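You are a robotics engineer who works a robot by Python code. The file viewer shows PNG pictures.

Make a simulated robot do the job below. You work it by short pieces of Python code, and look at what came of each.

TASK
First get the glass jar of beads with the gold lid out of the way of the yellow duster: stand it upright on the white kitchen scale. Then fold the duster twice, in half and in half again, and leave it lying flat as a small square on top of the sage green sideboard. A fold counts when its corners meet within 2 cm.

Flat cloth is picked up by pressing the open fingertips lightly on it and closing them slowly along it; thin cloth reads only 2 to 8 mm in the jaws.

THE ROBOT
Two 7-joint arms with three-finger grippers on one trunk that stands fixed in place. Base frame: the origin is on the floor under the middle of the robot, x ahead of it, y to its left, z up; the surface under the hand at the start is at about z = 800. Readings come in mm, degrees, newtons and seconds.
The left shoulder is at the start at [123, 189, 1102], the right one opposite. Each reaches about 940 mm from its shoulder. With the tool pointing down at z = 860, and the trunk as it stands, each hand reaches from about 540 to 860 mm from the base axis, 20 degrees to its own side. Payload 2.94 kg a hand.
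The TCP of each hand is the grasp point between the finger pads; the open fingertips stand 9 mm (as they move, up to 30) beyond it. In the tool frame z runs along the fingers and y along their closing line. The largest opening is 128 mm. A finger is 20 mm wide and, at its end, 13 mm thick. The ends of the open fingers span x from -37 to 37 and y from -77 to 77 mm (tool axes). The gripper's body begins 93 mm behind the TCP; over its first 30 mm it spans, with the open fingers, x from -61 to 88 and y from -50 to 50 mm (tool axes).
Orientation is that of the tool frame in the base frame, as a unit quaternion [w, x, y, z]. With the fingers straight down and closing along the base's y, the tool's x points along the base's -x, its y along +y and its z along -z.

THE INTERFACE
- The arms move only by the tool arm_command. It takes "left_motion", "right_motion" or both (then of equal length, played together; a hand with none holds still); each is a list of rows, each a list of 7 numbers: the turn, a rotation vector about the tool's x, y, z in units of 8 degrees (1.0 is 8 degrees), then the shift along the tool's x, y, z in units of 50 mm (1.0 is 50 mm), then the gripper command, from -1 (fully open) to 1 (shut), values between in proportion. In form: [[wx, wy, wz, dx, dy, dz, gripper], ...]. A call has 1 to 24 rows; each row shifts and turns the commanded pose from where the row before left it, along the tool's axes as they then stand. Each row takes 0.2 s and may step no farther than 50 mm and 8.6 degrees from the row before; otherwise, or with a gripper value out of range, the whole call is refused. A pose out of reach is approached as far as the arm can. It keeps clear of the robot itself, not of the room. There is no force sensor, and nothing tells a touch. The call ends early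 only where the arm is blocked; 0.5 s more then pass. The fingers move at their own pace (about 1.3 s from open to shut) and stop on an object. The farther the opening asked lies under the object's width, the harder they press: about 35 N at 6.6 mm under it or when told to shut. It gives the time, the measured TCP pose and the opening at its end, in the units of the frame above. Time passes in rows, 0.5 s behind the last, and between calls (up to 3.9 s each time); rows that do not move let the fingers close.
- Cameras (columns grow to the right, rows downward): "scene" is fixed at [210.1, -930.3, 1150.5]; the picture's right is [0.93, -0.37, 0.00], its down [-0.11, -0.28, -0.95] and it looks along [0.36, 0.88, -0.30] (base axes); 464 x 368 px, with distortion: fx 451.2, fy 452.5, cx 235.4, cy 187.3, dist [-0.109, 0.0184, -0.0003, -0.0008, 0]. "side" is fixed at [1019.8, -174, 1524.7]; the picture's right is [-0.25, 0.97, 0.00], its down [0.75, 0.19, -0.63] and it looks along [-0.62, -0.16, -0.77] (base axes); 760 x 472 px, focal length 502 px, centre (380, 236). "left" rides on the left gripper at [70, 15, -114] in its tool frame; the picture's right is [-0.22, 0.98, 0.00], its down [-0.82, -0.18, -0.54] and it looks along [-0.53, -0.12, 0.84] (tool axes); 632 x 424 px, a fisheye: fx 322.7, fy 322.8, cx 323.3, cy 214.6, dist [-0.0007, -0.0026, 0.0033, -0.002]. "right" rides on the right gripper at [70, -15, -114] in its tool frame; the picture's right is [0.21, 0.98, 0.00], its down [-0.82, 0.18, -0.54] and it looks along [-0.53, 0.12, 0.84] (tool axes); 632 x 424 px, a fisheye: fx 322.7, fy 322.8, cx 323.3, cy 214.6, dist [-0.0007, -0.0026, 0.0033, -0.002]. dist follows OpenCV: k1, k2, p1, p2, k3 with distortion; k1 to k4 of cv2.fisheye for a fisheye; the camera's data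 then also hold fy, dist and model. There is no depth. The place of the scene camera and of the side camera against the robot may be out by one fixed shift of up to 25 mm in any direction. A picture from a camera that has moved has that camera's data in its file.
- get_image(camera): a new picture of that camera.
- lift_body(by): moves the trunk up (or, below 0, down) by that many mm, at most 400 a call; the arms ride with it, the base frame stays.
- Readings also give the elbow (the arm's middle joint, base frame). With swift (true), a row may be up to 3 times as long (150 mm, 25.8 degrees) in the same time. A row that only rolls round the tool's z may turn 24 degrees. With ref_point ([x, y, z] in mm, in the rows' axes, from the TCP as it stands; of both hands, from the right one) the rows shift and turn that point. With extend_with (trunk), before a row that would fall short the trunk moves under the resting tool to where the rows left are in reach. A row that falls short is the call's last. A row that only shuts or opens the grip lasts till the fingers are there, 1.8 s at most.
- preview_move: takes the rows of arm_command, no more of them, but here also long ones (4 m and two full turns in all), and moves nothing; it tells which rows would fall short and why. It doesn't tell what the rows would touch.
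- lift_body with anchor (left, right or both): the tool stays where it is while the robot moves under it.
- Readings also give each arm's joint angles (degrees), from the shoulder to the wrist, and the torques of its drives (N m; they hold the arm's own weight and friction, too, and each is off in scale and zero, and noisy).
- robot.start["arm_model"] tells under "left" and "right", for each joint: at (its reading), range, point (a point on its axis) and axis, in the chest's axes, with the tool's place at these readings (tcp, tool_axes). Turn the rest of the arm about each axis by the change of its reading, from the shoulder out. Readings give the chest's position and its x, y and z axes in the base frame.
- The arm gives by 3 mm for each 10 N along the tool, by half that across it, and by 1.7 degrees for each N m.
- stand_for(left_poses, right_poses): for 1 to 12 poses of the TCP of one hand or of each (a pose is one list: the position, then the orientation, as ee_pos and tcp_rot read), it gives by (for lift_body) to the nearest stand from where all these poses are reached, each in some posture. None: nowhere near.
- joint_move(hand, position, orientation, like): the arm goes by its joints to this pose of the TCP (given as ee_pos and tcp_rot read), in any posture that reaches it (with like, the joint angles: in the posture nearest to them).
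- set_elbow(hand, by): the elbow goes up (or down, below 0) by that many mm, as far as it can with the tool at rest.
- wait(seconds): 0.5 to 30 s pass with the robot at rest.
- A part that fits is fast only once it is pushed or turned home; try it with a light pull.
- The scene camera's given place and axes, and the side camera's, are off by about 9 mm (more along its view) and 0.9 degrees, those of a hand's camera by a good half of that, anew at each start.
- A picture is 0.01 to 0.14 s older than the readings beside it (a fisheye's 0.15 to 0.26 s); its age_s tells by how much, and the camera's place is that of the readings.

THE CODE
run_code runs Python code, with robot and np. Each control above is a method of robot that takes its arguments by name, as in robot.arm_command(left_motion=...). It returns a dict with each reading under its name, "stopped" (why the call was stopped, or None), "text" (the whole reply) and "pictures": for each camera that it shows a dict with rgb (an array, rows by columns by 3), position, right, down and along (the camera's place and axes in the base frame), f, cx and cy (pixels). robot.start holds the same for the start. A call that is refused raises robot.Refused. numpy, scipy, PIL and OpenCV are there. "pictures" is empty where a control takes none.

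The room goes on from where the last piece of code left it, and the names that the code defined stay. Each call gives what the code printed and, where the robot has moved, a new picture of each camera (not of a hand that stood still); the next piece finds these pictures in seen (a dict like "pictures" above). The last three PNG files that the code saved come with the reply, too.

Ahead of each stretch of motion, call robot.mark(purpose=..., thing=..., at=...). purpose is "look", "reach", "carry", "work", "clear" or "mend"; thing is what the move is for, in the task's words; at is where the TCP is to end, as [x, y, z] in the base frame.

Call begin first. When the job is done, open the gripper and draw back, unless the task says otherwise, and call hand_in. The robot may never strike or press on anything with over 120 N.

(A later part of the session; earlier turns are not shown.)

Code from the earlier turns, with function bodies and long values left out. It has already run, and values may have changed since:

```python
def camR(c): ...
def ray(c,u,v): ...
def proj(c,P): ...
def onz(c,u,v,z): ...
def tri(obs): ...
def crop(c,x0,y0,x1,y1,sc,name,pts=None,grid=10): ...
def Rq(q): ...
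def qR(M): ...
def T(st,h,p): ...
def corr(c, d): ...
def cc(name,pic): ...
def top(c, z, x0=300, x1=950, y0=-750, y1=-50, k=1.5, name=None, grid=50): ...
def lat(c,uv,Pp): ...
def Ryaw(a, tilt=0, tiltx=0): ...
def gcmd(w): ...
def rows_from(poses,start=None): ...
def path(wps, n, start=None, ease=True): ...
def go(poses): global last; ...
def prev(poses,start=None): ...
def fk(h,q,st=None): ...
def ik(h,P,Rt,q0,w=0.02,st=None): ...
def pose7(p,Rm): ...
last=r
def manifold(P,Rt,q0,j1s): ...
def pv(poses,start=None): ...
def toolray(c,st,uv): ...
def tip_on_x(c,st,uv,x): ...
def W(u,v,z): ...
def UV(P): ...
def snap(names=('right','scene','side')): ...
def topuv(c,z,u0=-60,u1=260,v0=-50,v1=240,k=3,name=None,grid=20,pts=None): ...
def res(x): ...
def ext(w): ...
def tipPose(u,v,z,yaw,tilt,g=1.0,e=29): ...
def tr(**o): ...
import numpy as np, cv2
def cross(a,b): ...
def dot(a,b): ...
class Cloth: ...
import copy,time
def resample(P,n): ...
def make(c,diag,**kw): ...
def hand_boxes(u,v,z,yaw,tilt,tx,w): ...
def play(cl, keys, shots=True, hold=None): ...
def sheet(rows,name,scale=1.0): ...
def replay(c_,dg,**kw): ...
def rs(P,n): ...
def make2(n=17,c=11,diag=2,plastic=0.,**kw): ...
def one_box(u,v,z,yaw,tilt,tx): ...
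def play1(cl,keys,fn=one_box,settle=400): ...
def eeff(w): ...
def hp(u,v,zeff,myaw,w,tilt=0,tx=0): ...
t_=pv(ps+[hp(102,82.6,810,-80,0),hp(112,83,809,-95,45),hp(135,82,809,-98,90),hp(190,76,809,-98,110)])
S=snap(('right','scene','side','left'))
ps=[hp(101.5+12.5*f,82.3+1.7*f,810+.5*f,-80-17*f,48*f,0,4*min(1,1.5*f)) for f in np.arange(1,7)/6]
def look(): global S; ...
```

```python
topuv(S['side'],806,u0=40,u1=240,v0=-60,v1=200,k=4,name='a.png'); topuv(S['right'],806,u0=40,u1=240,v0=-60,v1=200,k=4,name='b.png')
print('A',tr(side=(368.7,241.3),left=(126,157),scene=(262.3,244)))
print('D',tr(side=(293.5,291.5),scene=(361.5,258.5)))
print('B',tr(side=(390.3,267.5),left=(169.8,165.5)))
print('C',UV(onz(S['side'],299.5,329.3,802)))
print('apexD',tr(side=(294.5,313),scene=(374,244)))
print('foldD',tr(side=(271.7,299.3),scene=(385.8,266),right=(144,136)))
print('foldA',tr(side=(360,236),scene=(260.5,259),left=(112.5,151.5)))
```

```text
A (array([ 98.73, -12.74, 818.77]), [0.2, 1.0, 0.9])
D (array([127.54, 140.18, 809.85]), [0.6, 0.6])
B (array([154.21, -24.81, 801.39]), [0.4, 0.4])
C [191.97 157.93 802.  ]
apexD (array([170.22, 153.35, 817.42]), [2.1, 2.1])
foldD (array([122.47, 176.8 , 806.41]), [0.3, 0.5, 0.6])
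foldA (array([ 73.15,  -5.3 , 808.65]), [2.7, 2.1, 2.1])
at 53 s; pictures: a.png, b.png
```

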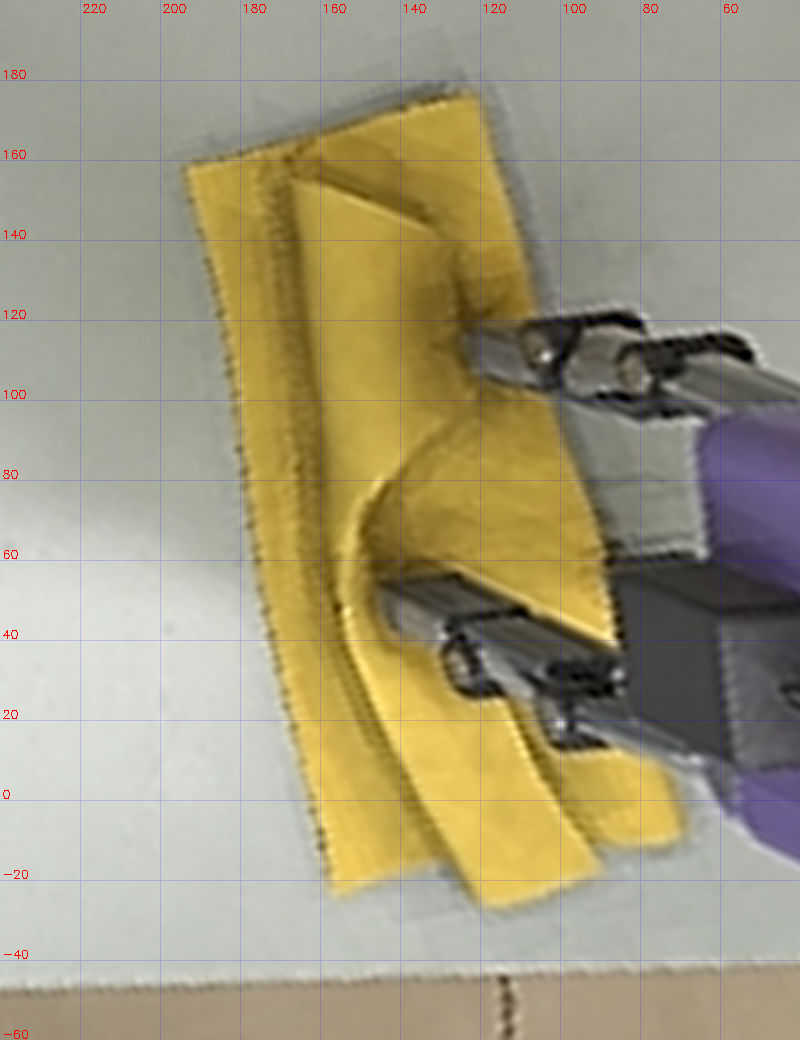

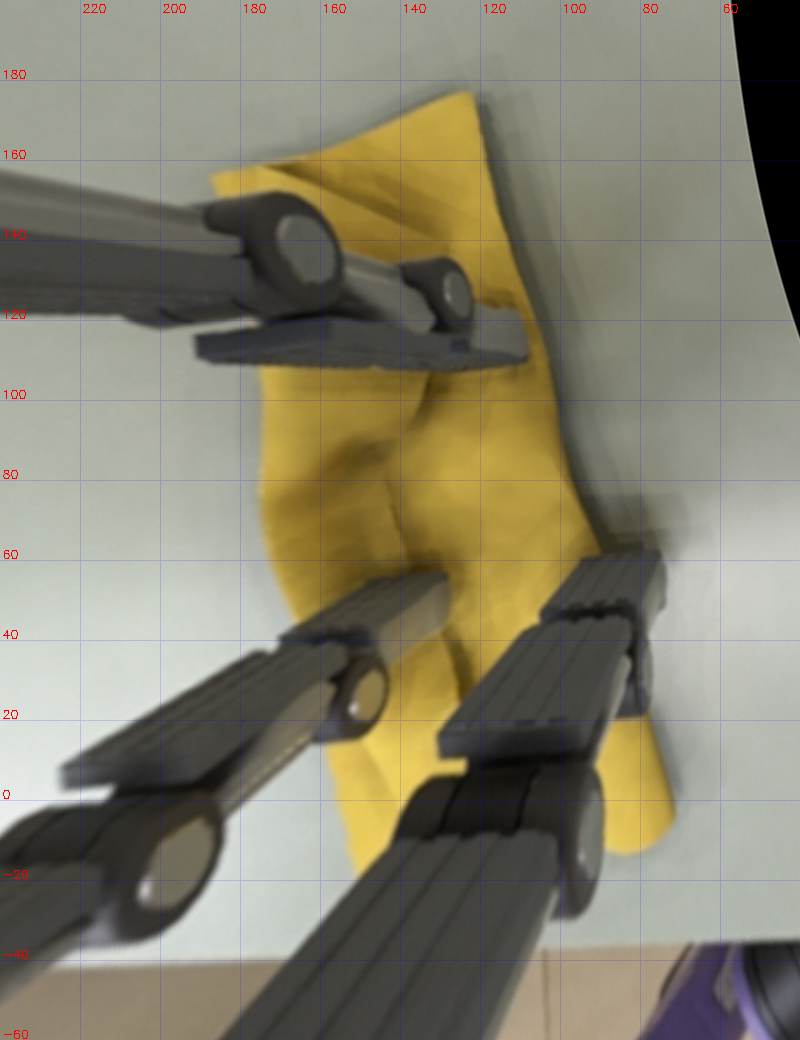

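```python
def lerp_keys(keys,ns):
    out=[]
    for k0,k1,n in zip(keys[:-1],keys[1:],ns):
        for i in range(1,n+1): out.append(np.array(k0,float)+(np.array(k1,float)-np.array(k0,float))*i/n)
    return out
# u,v,zeff(centre),myaw,w,tilt,tx
keys=[(114,84,810.5,-97,48,0,4),(116,85,812,-98,54,-6,3),(142,88,814.5,-101,70,-6,2)]
ps=[hp(*k) for k in lerp_keys(keys,[1,5])]
robot.mark(purpose='mend',thing='yellow duster',at=[float(a) for a in ps[-1][0]])
r=go(ps); look()
```

```text
t 54.4 pos [590.8, -365.6, 841.1] err [-1.12 -0.52  0.6 ] rot err [-0.22  0.11  0.  ] w 70.0 stopped None
  joints [-49.3, 132.3, 68.5, 82.9, 112.9, -74.8, -33.0] tq [15.84, -3.27, 10.74, -2.45, 0.1, -0.24, -0.04] elbow [309.1, -467.0, 1181.8] chest [72.7, -1.2, 1098.5]
at 55 s; pictures: scene, right, side, a.png, b.png, c.png
```

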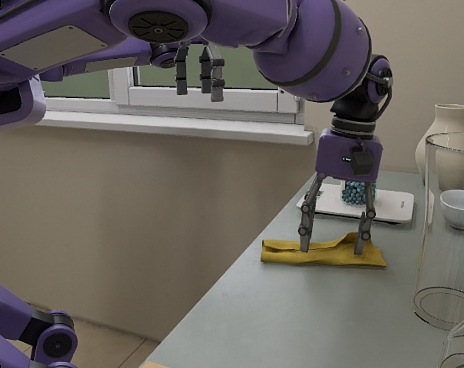

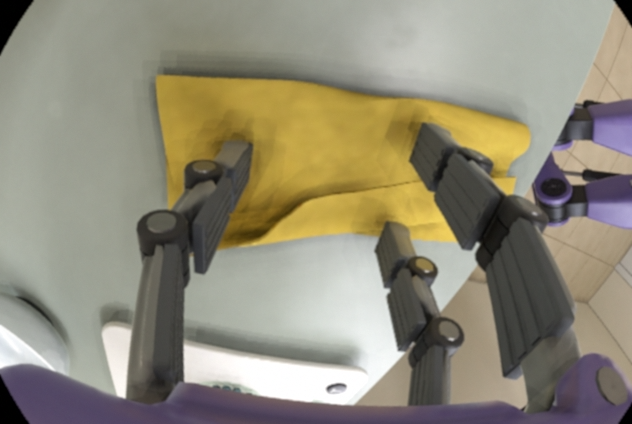

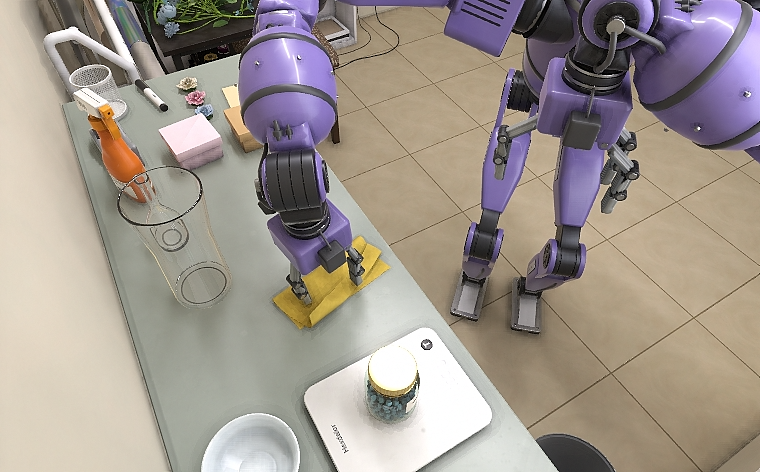

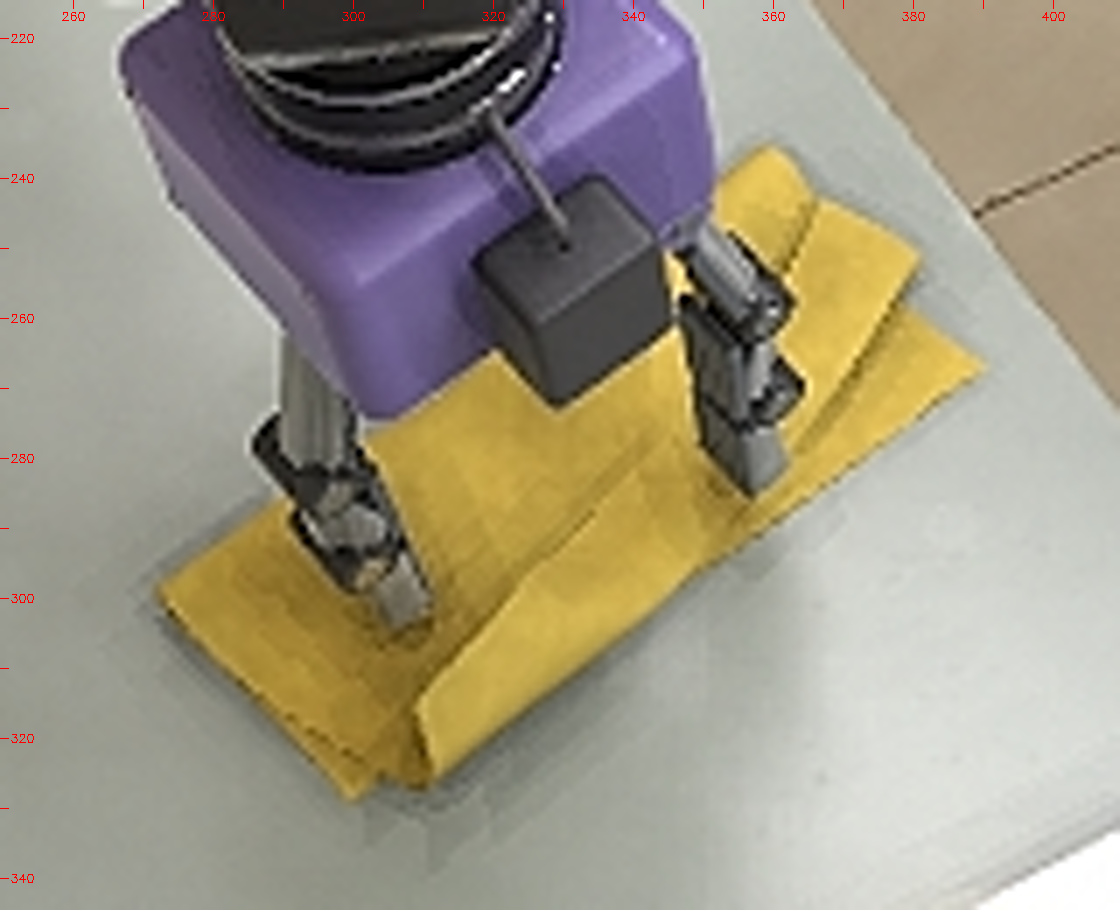

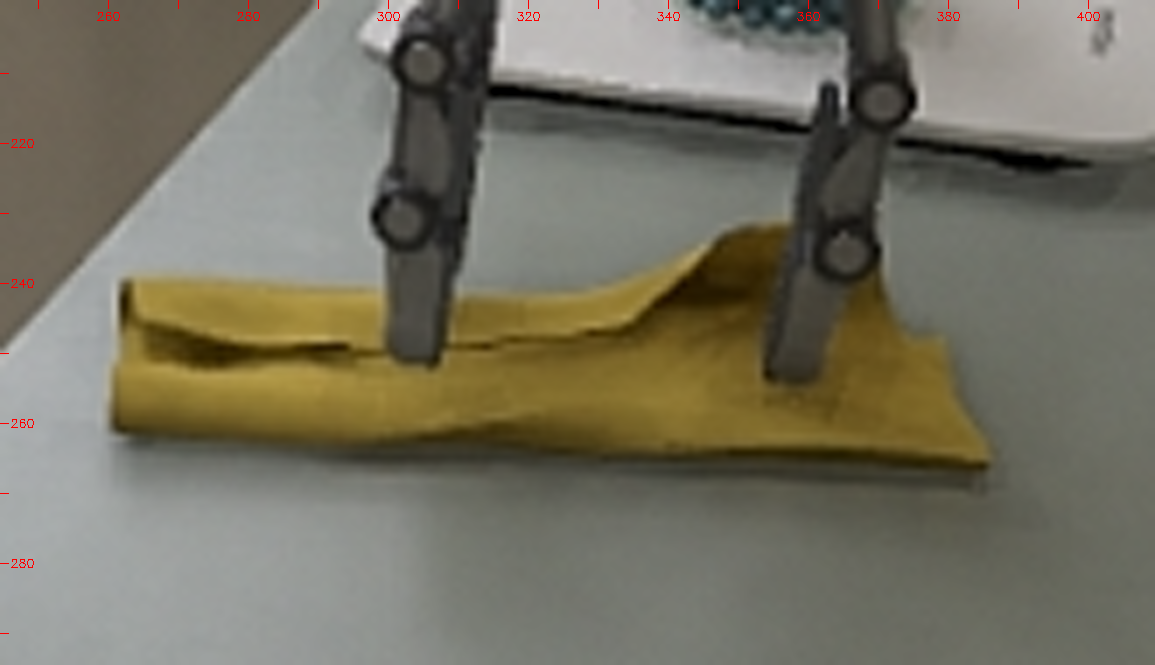

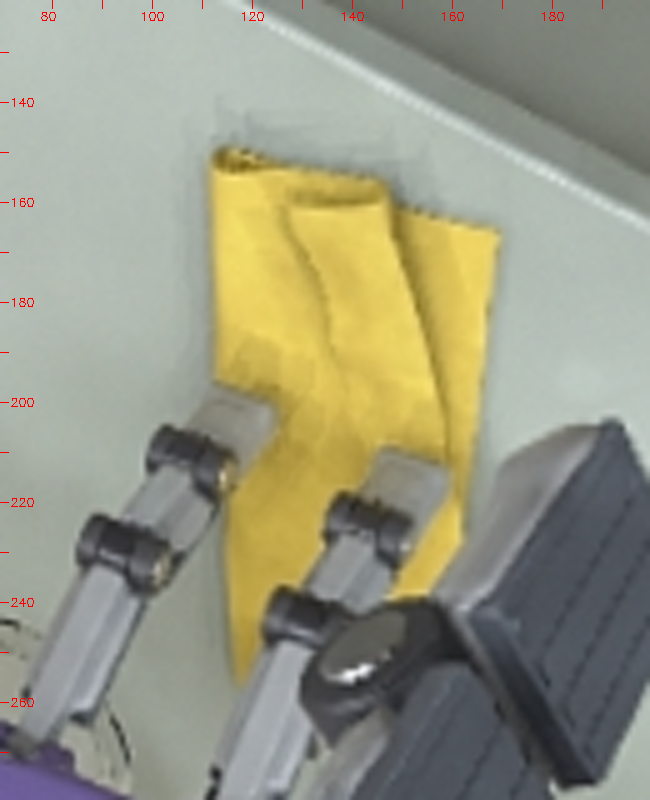

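```python
topuv(S['side'],808,u0=40,u1=240,v0=-60,v1=200,k=4,name='a.png'); topuv(S['right'],808,u0=40,u1=240,v0=-60,v1=200,k=4,name='b.png'); crop(S['right'],140,60,540,270,3,'c.png')
print('A',tr(side=(366.5,243),left=(127,159),scene=(264,245.5)))
print('D',tr(side=(309,315.5),scene=(370,231)))
print('mouth',tr(side=(324,297.5),scene=(335,246),right=(306,200)))
print('crA',tr(side=(381,251),left=(147.5,160),scene=(262,239.5)))
```

```text
A (array([ 99.12,  -9.1 , 816.49]), [1.0, 1.0, 0.7])
D (array([192.5 , 139.67, 829.47]), [0.7, 0.7])
mouth (array([158.89,  94.77, 807.82]), [6.5, 3.6, 2.9])
crA (array([125.44, -23.02, 814.14]), [0.9, 0.9, 0.1])
at 55 s; pictures: a.png, b.png, c.png
```

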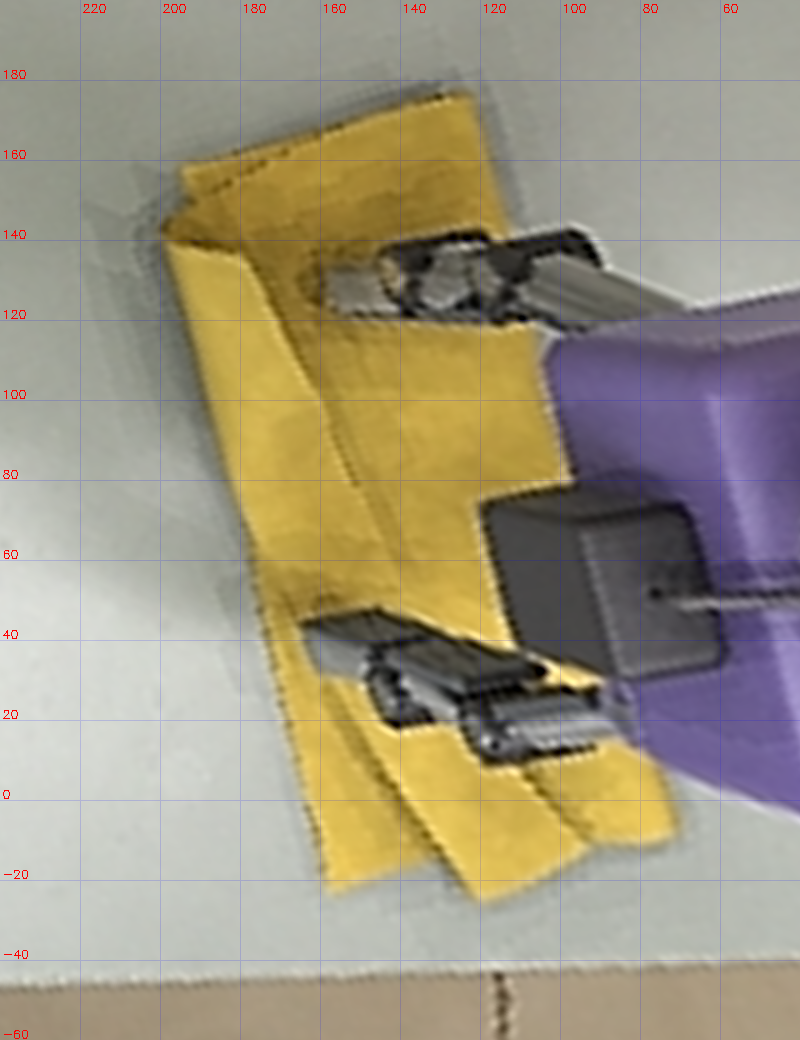

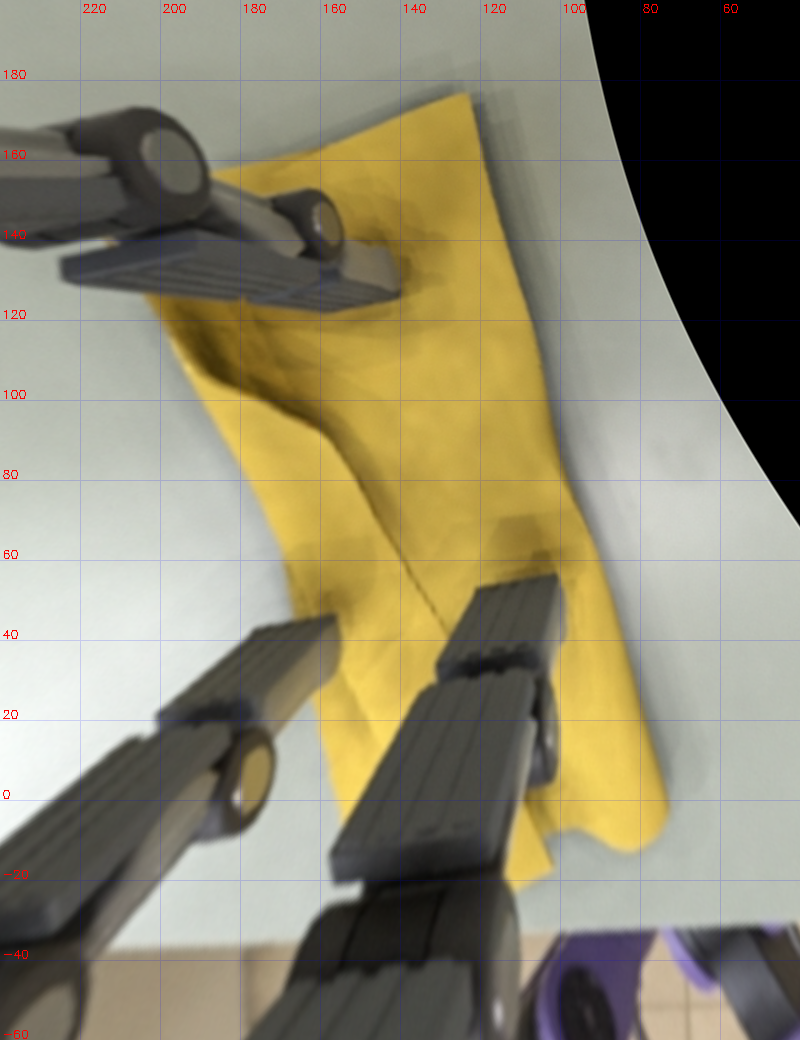

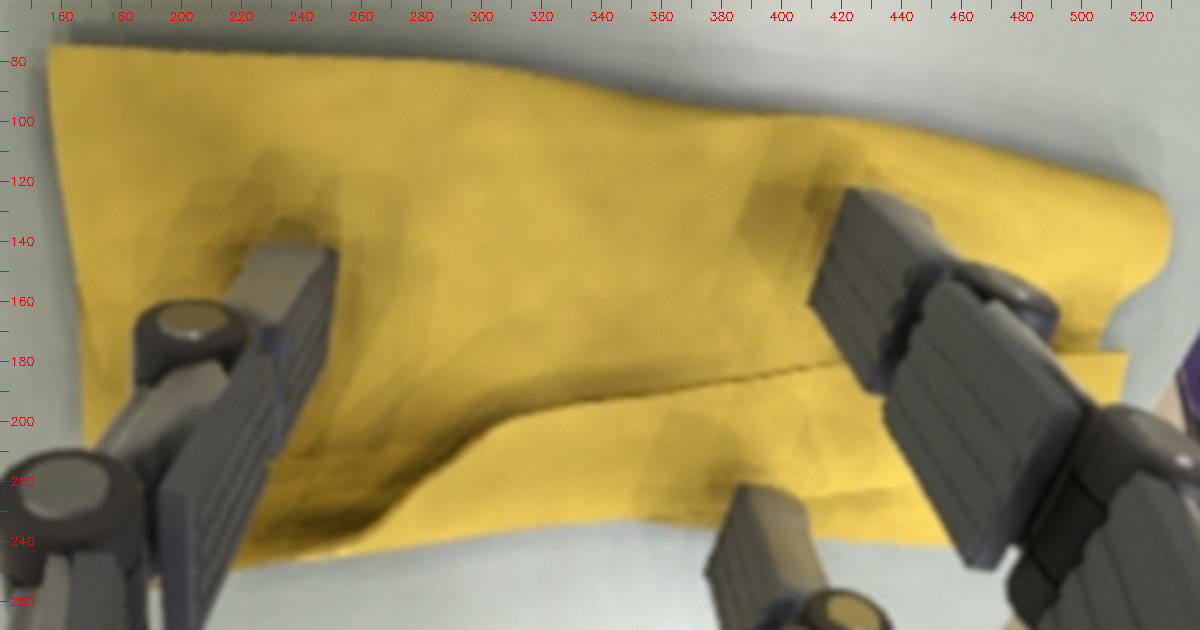

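```python
def make3(n=13,c=9,diag=2,**kw):
    cl=Cloth(n=n,c=c,diag=diag,**kw); q=np.linspace(0,187,n)
    ED,l=rs([(99,-9,15),(118,18,9),(140,58,7),(160,95,9),(178,112,24),(192.5,140,29)],n)
    Bc,_=rs([(156,-24,1),(176,58,1),(193,158,1)],n)
    F=np.stack([np.interp(q,[0,94,187],a) for a in ([72,97,122],[-6,83,177])],1)
    Cr=np.stack([np.interp(q,[0,50,90,125,187],a) for a in ([127,151,168,183,205],[-22,22,58,90,140],[13,10,8,9,14])],1)
    X=np.zeros((n,n,3))
    for j in range(n):
        f,c_=F[j],Cr[j]
        X[:,j],l=rs([ED[j],c_,(c_[0]-1,c_[1],3.5),((f[0]+c_[0])/2,(f[1]+c_[1])/2,3.5),(f[0]+1,f[1],7),(f[0],f[1],1),Bc[j]],n)
    X=X.reshape(-1,3); cl.x=X.copy(); cl.damp=60; al=np.arange(n*n)
    for i in range(500): cl.step(pins=(al,X,.03))
    for i in range(300): cl.step(pins=(np.r_[:n],X[:n],.02))
    cl.damp=8
    return cl
SZ={'on':[(0,150,128,9,-100,-8,0),(.3,186,118,9,-100,-8,0),(.3,178,80,8,-100,-10,0),(.3,160,40,8,-100,-10,0),(.4,135,-25,8,-100,-10,0)],
'in':[(0,150,128,9,-100,-8,0),(.3,176,118,9,-100,-8,0),(.3,166,80,8,-100,-10,0),(.3,148,40,8,-100,-10,0),(.4,124,-25,8,-100,-10,0)]}
rows=[]
for kw in [dict(n=13,c=9,diag=0,ksh=.05,kst=.2,mu_t=.4),dict(n=17,c=8,diag=2,ksh=.05,kst=.2,mu_t=.4)]:
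    b3=make3(**kw)
    for k,keys in SZ.items():
        cl=copy.deepcopy(b3); rows.append(play1(cl,keys)); print(k,cl.corners().round(0).tolist())
sheet(rows,'a.png',.7)
```

```text
on [[81.0, -41.0, 5.0], [145.0, -32.0, 1.0], [199.0, 147.0, 1.0], [169.0, 69.0, 5.0]]
in [[71.0, -29.0, 9.0], [141.0, -37.0, 1.0], [196.0, 142.0, 1.0], [176.0, 79.0, 5.0]]
on [[87.0, -9.0, 5.0], [155.0, -25.0, 1.0], [193.0, 158.0, 1.0], [191.0, 139.0, 5.0]]
in [[76.0, -38.0, 3.0], [137.0, -45.0, 1.0], [196.0, 134.0, 1.0], [193.0, 87.0, 3.0]]
at 55 s; pictures: a.png
```

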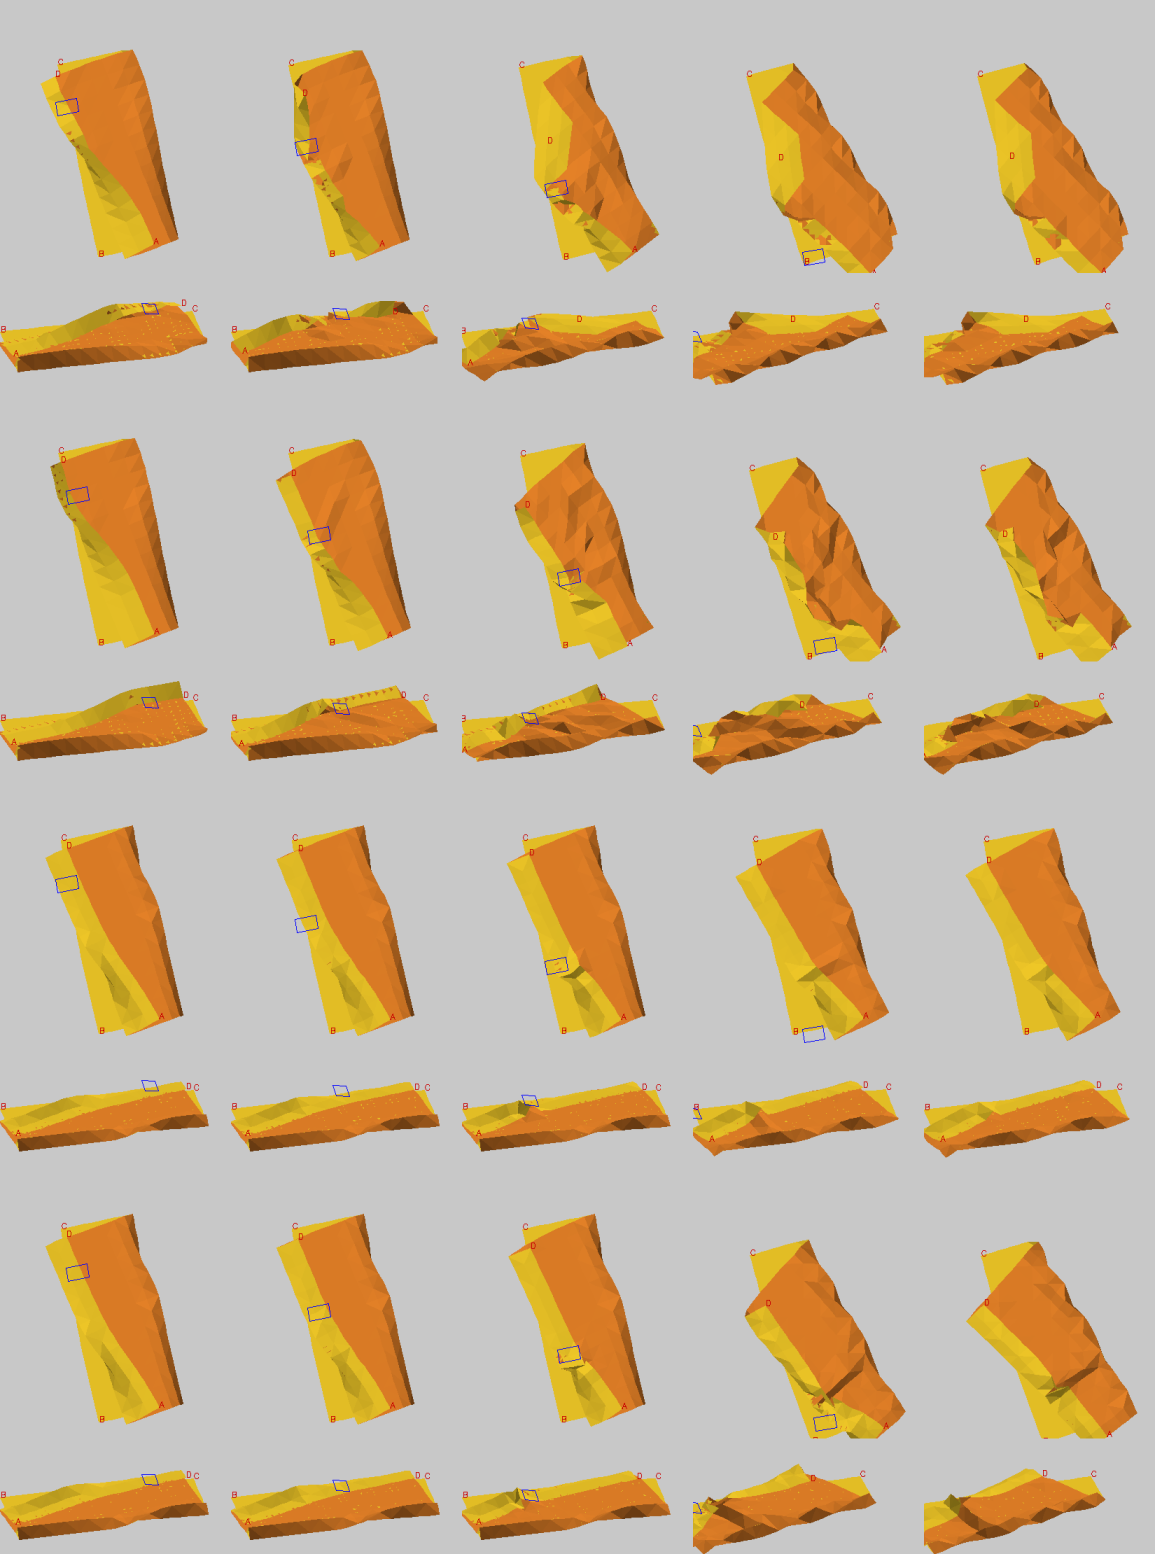

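```python
keys=[(142,88,814.5,-101,70,-6,2),(172,76,813.5,-104,70,-7,1),(208,64,813.5,-106,70,-7,0)]
ps=[hp(*k) for k in lerp_keys(keys,[4,5])]
t_=pv(ps); print(t_)
robot.mark(purpose='mend',thing='yellow duster',at=[float(a) for a in ps[-1][0]])
if t_.startswith('every'): r=go(ps); look()
```

```text
every row is in reach
t 56.8 pos [624.0, -302.6, 839.1] err [ 0.2   0.69 -0.37] rot err [-0.04  0.09  0.17] w 70.0 stopped None
  joints [-49.3, 140.3, 69.4, 78.6, 116.2, -74.0, -34.6] tq [17.66, -3.3, 9.99, -2.86, 0.22, -0.1, -0.04] elbow [347.0, -430.3, 1179.5] chest [72.7, -1.0, 1098.6]
at 57 s; pictures: scene, right, side, a.png, b.png, c.png
```

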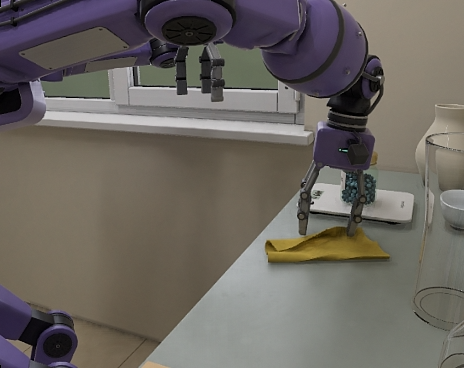

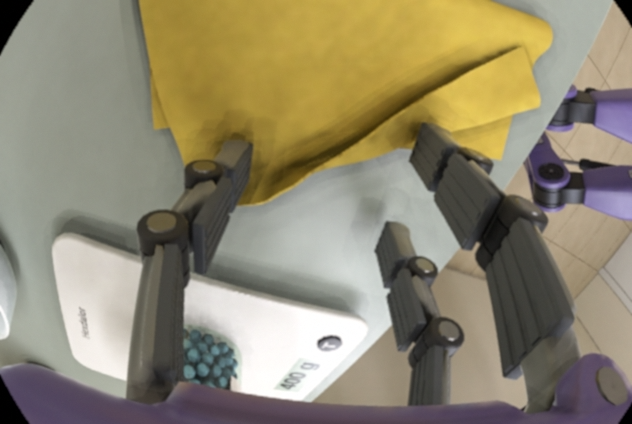

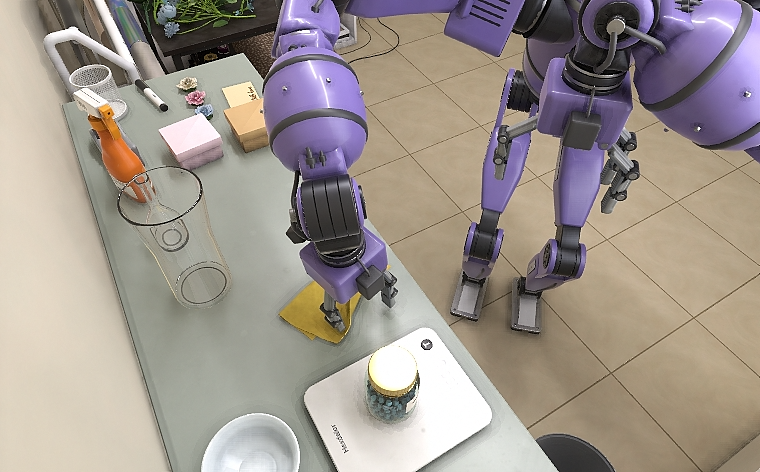

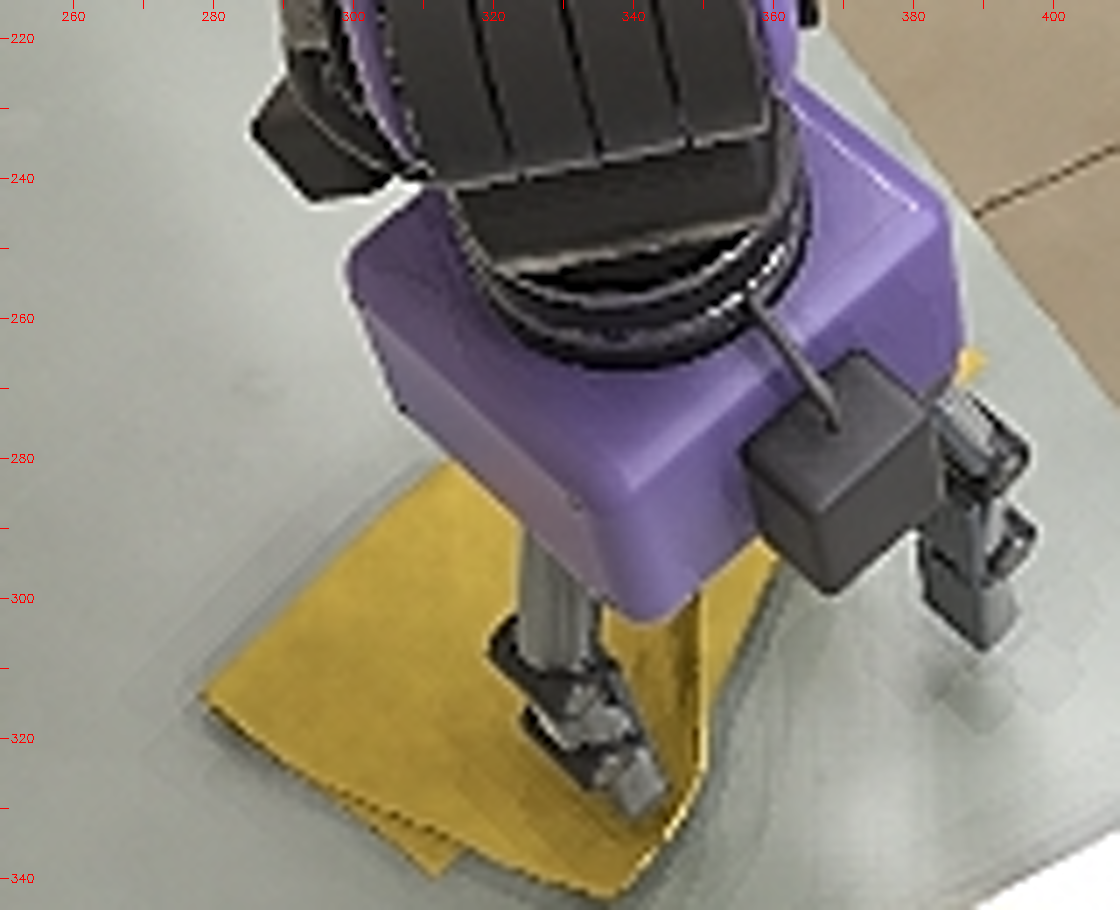

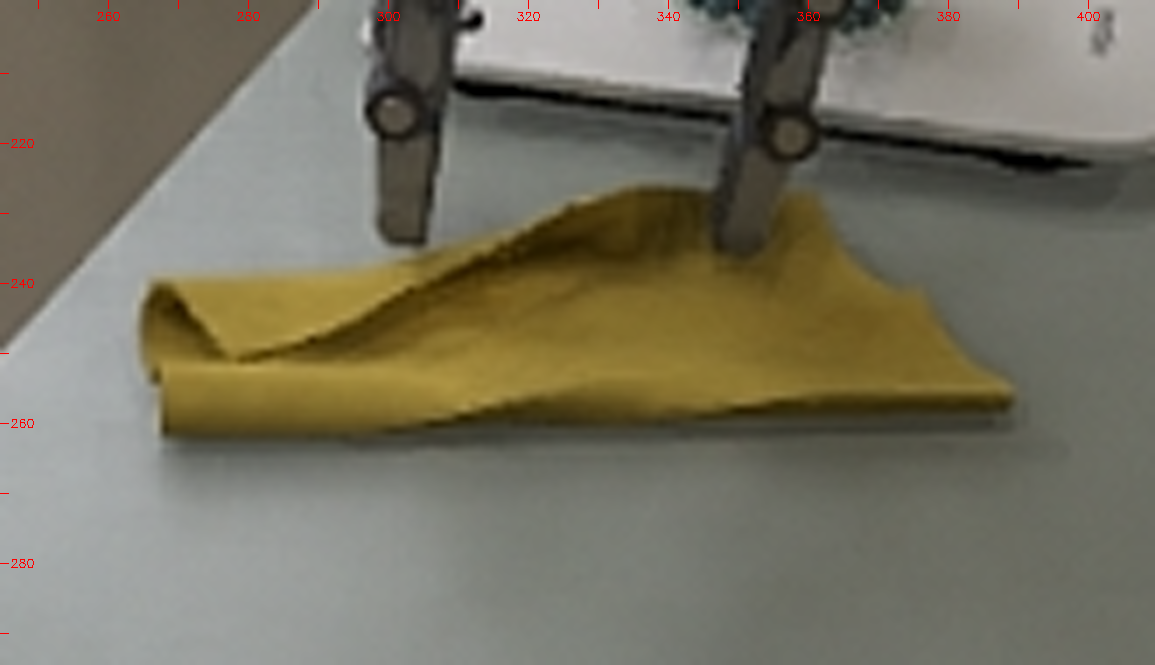

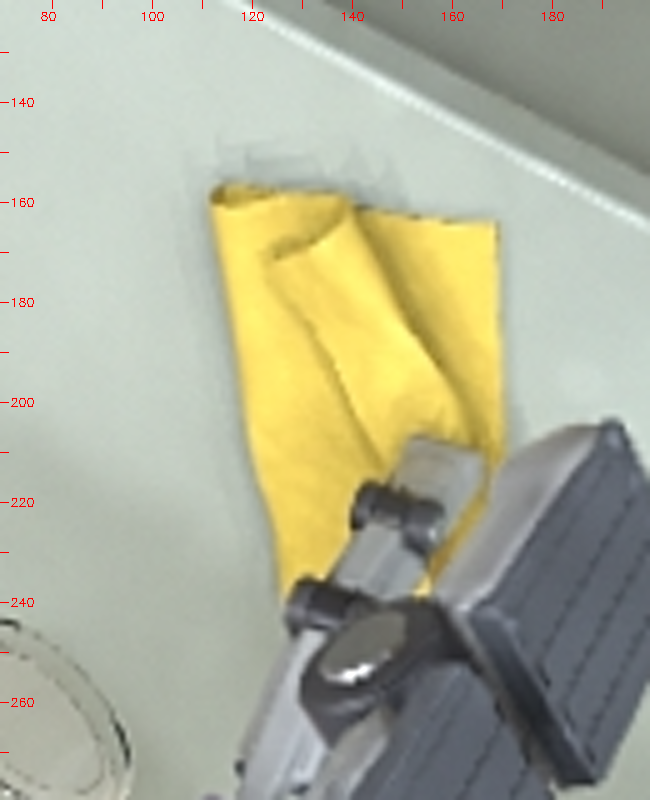

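```python
topuv(S['right'],803,u0=60,u1=300,v0=-60,v1=200,k=4,name='a.png'); topuv(S['left'],803,u0=60,u1=300,v0=-60,v1=200,k=4,name='b.png'); crop(S['right'],120,0,570,230,3,'c.png')
print('A',tr(right=(523,45),left=(123.5,171),scene=(278,251)))
print('D',tr(side=(337.5,343),scene=(361,227.5)))
print('B',tr(side=(390.5,265.7),left=(169,163.7),right=(502,160)))
print('C',tr(side=(312,340.3),scene=(376,240.5),right=(153,129)))
print('foldD',tr(side=(278,314),scene=(389.5,256)))
print('foldA',tr(scene=(267.5,258),left=(112,158.5)))
```

```text
A (array([100.23,  12.58, 812.07]), [1.8, 1.6, 1.6])
D (array([245.7 , 117.42, 810.93]), [0.2, 0.2])
B (array([154.17, -27.17, 804.28]), [1.5, 1.8, 2.3])
C (array([220.52, 147.43, 802.69]), [1.7, 1.2, 2.5])
foldD (array([154.65, 178.18, 808.78]), [0.0, 0.0])
foldA (array([ 75.35,   6.36, 809.58]), [0.3, 0.3])
at 57 s; pictures: a.png, b.png, c.png
```

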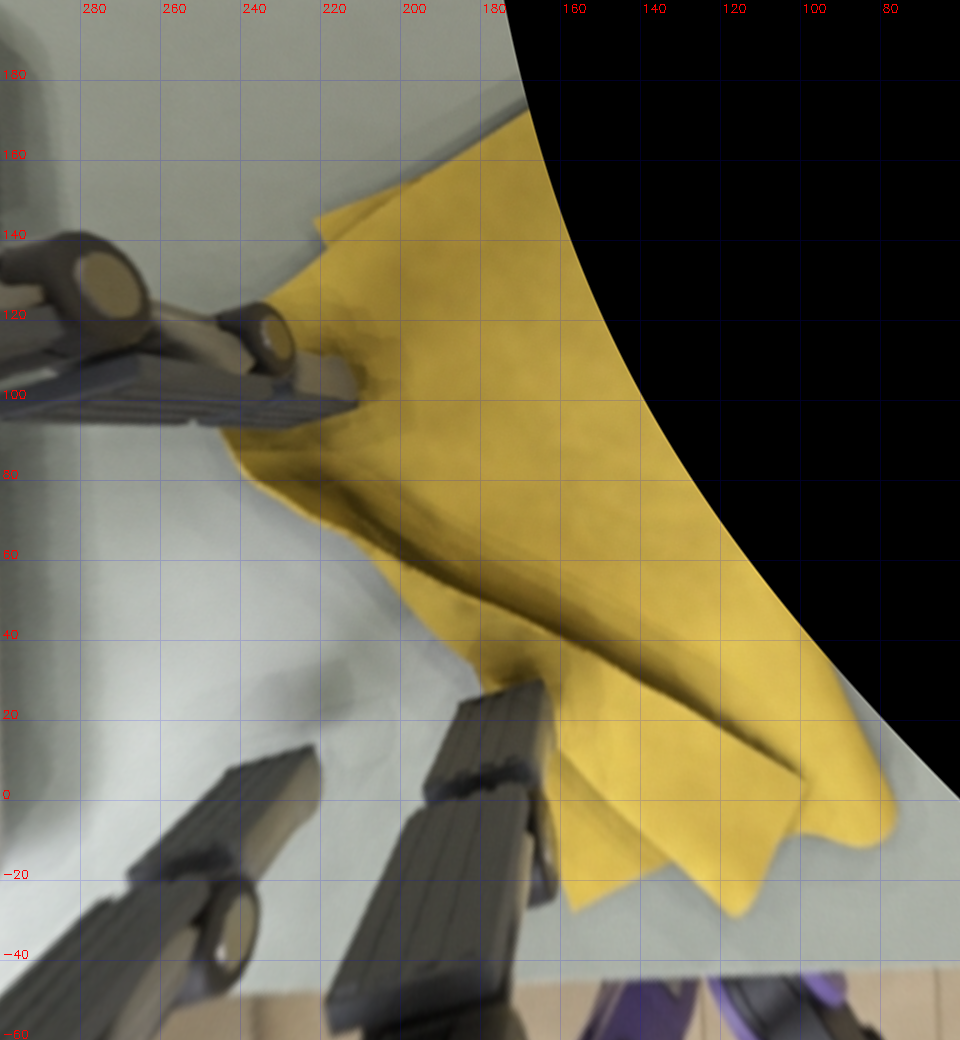

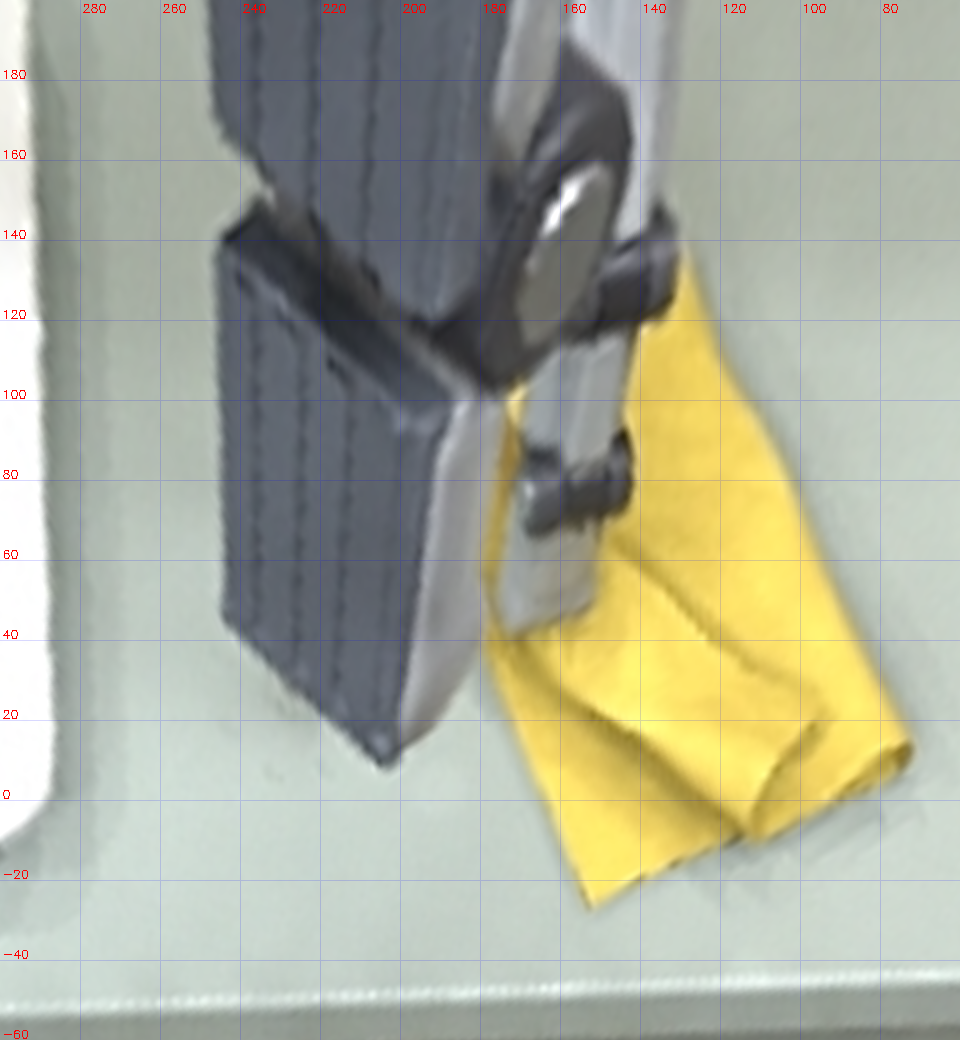

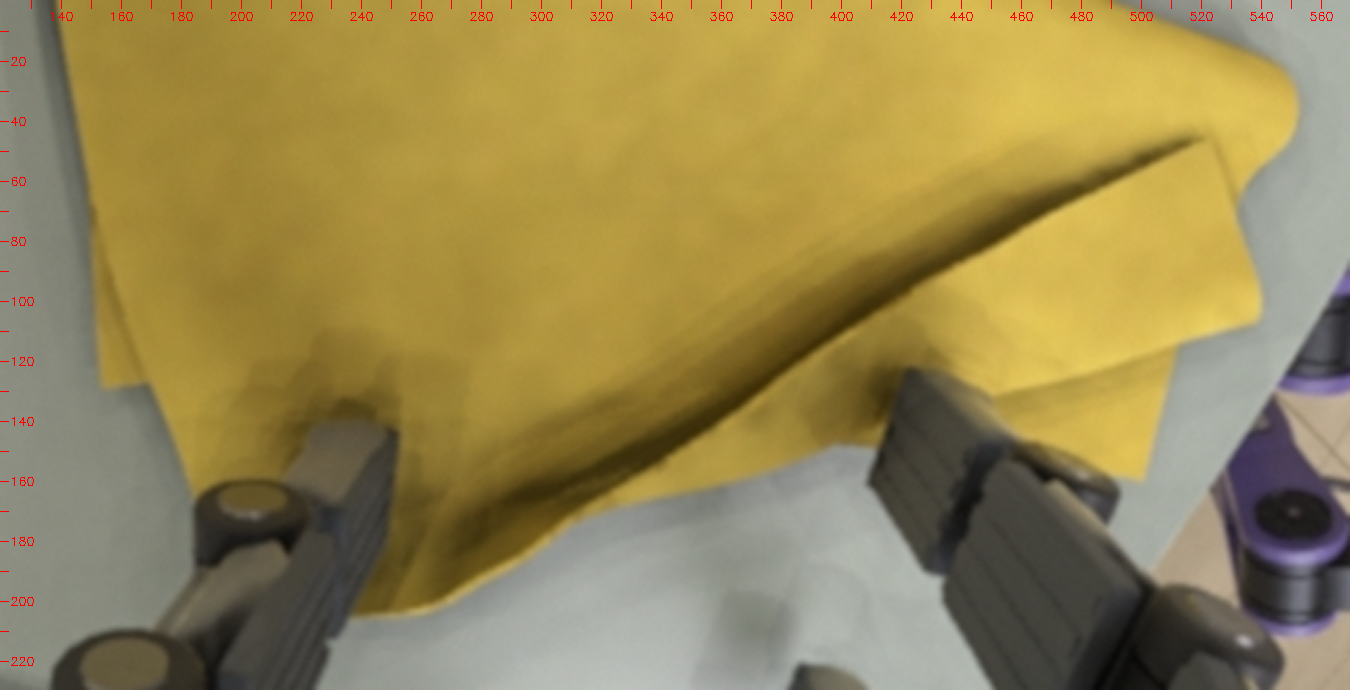

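```python
def ptPose(u,v,z,myaw,w,tilt,tx,pt):
    Rm=Ryaw(-myaw-47,tilt,tx); return (W(u,v,z)-Rm@np.array([pt[0],pt[1],eeff(w)]),Rm,gcmd(w))
def ptNow(pt,w=None,st=None):
    st=st or last; w=st['right_width'] if w is None else w
    return UV(T(st,'right',(pt[0],pt[1],eeff(w))))
def tipsNow():
    w=last['right_width']
    for n,p in [('thumb',(0,-w/2-6.5)),('f+x',(27,w/2+6.5)),('f-x',(-27,w/2+6.5))]: print(n,ptNow(p))
tipsNow(); tc=(-8,-45); print(ptNow(tc))
wp=[ptPose(229,108,818,-106,70,-14,4,tc),ptPose(239,107,817,-108,70,-18,9,tc),ptPose(240,107,800,-108,70,-18,9,tc)]
ps=path(wp,9)
t_=pv(ps+[ptPose(212,137,800,-95,70,-18,9,tc)]); print(t_)
robot.mark(purpose='mend',thing='yellow duster',at=[float(a) for a in ps[-1][0]])
if t_.startswith('every'): r=go(ps); look(); tipsNow(); print(ptNow(tc))
```

```text
thumb [219.81 103.25 808.05]
f+x [171.36  31.37 818.28]
f-x [223.31  16.62 818.17]
[228.45 104.4  807.6 ]
right hand would fall short: row 5, 6, 7, 8, 9, 10 (row 5: joint 2 at its end (1 is at the shoulder); short by 4.0 mm and 2.0 degrees; another posture of the arm reaches the last pose; with extend_with the robot looks for a place from which the rows are in reach)
at 57 s; pictures: scene, side
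```

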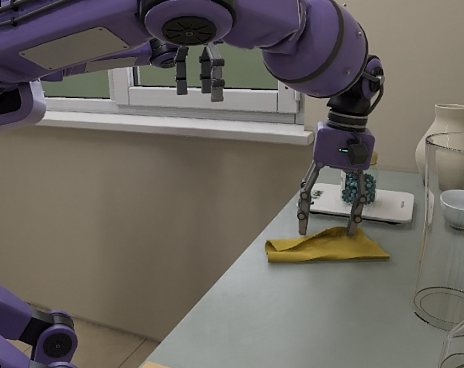

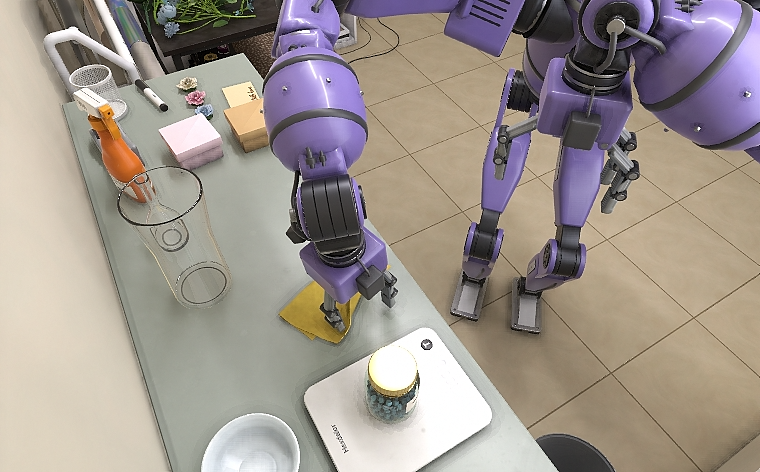

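```python
tc=(8,-45); print(ptNow(tc))
wp=[ptPose(217,110,818,-107,70,-13,-3,tc),ptPose(236,109,819,-110,70,-18,-7,tc),ptPose(239,108,800,-110,70,-18,-7,tc)]
ps=path(wp,10)
t_=pv(ps+[ptPose(212,137,800,-97,70,-18,-7,tc)]); print(t_)
robot.mark(purpose='mend',thing='yellow duster',at=[float(a) for a in ps[-1][0]])
if t_.startswith('every'): r=go(ps); look(); tipsNow(); print(ptNow(tc))
```

```text
[213.06 108.77 807.63]
every row is in reach
t 59.2 pos [646.3, -292.8, 839.8] err [1.11 0.   0.27] rot err [ 0.1  -0.25  0.08] w 70.4 stopped None
  joints [-55.6, 146.6, 73.5, 60.3, 130.2, -81.7, -51.0] tq [18.51, -4.88, 7.6, -2.26, 0.4, -0.36, 0.01] elbow [374.5, -406.3, 1152.9] chest [72.2, -1.2, 1098.6]
thumb [246.37 103.44 802.34]
f+x [193.81  36.96 824.76]
f-x [244.89  20.68 831.22]
[239.87 108.8  800.36]
at 59 s; pictures: scene, right, side, a.png, b.png, c.png
```

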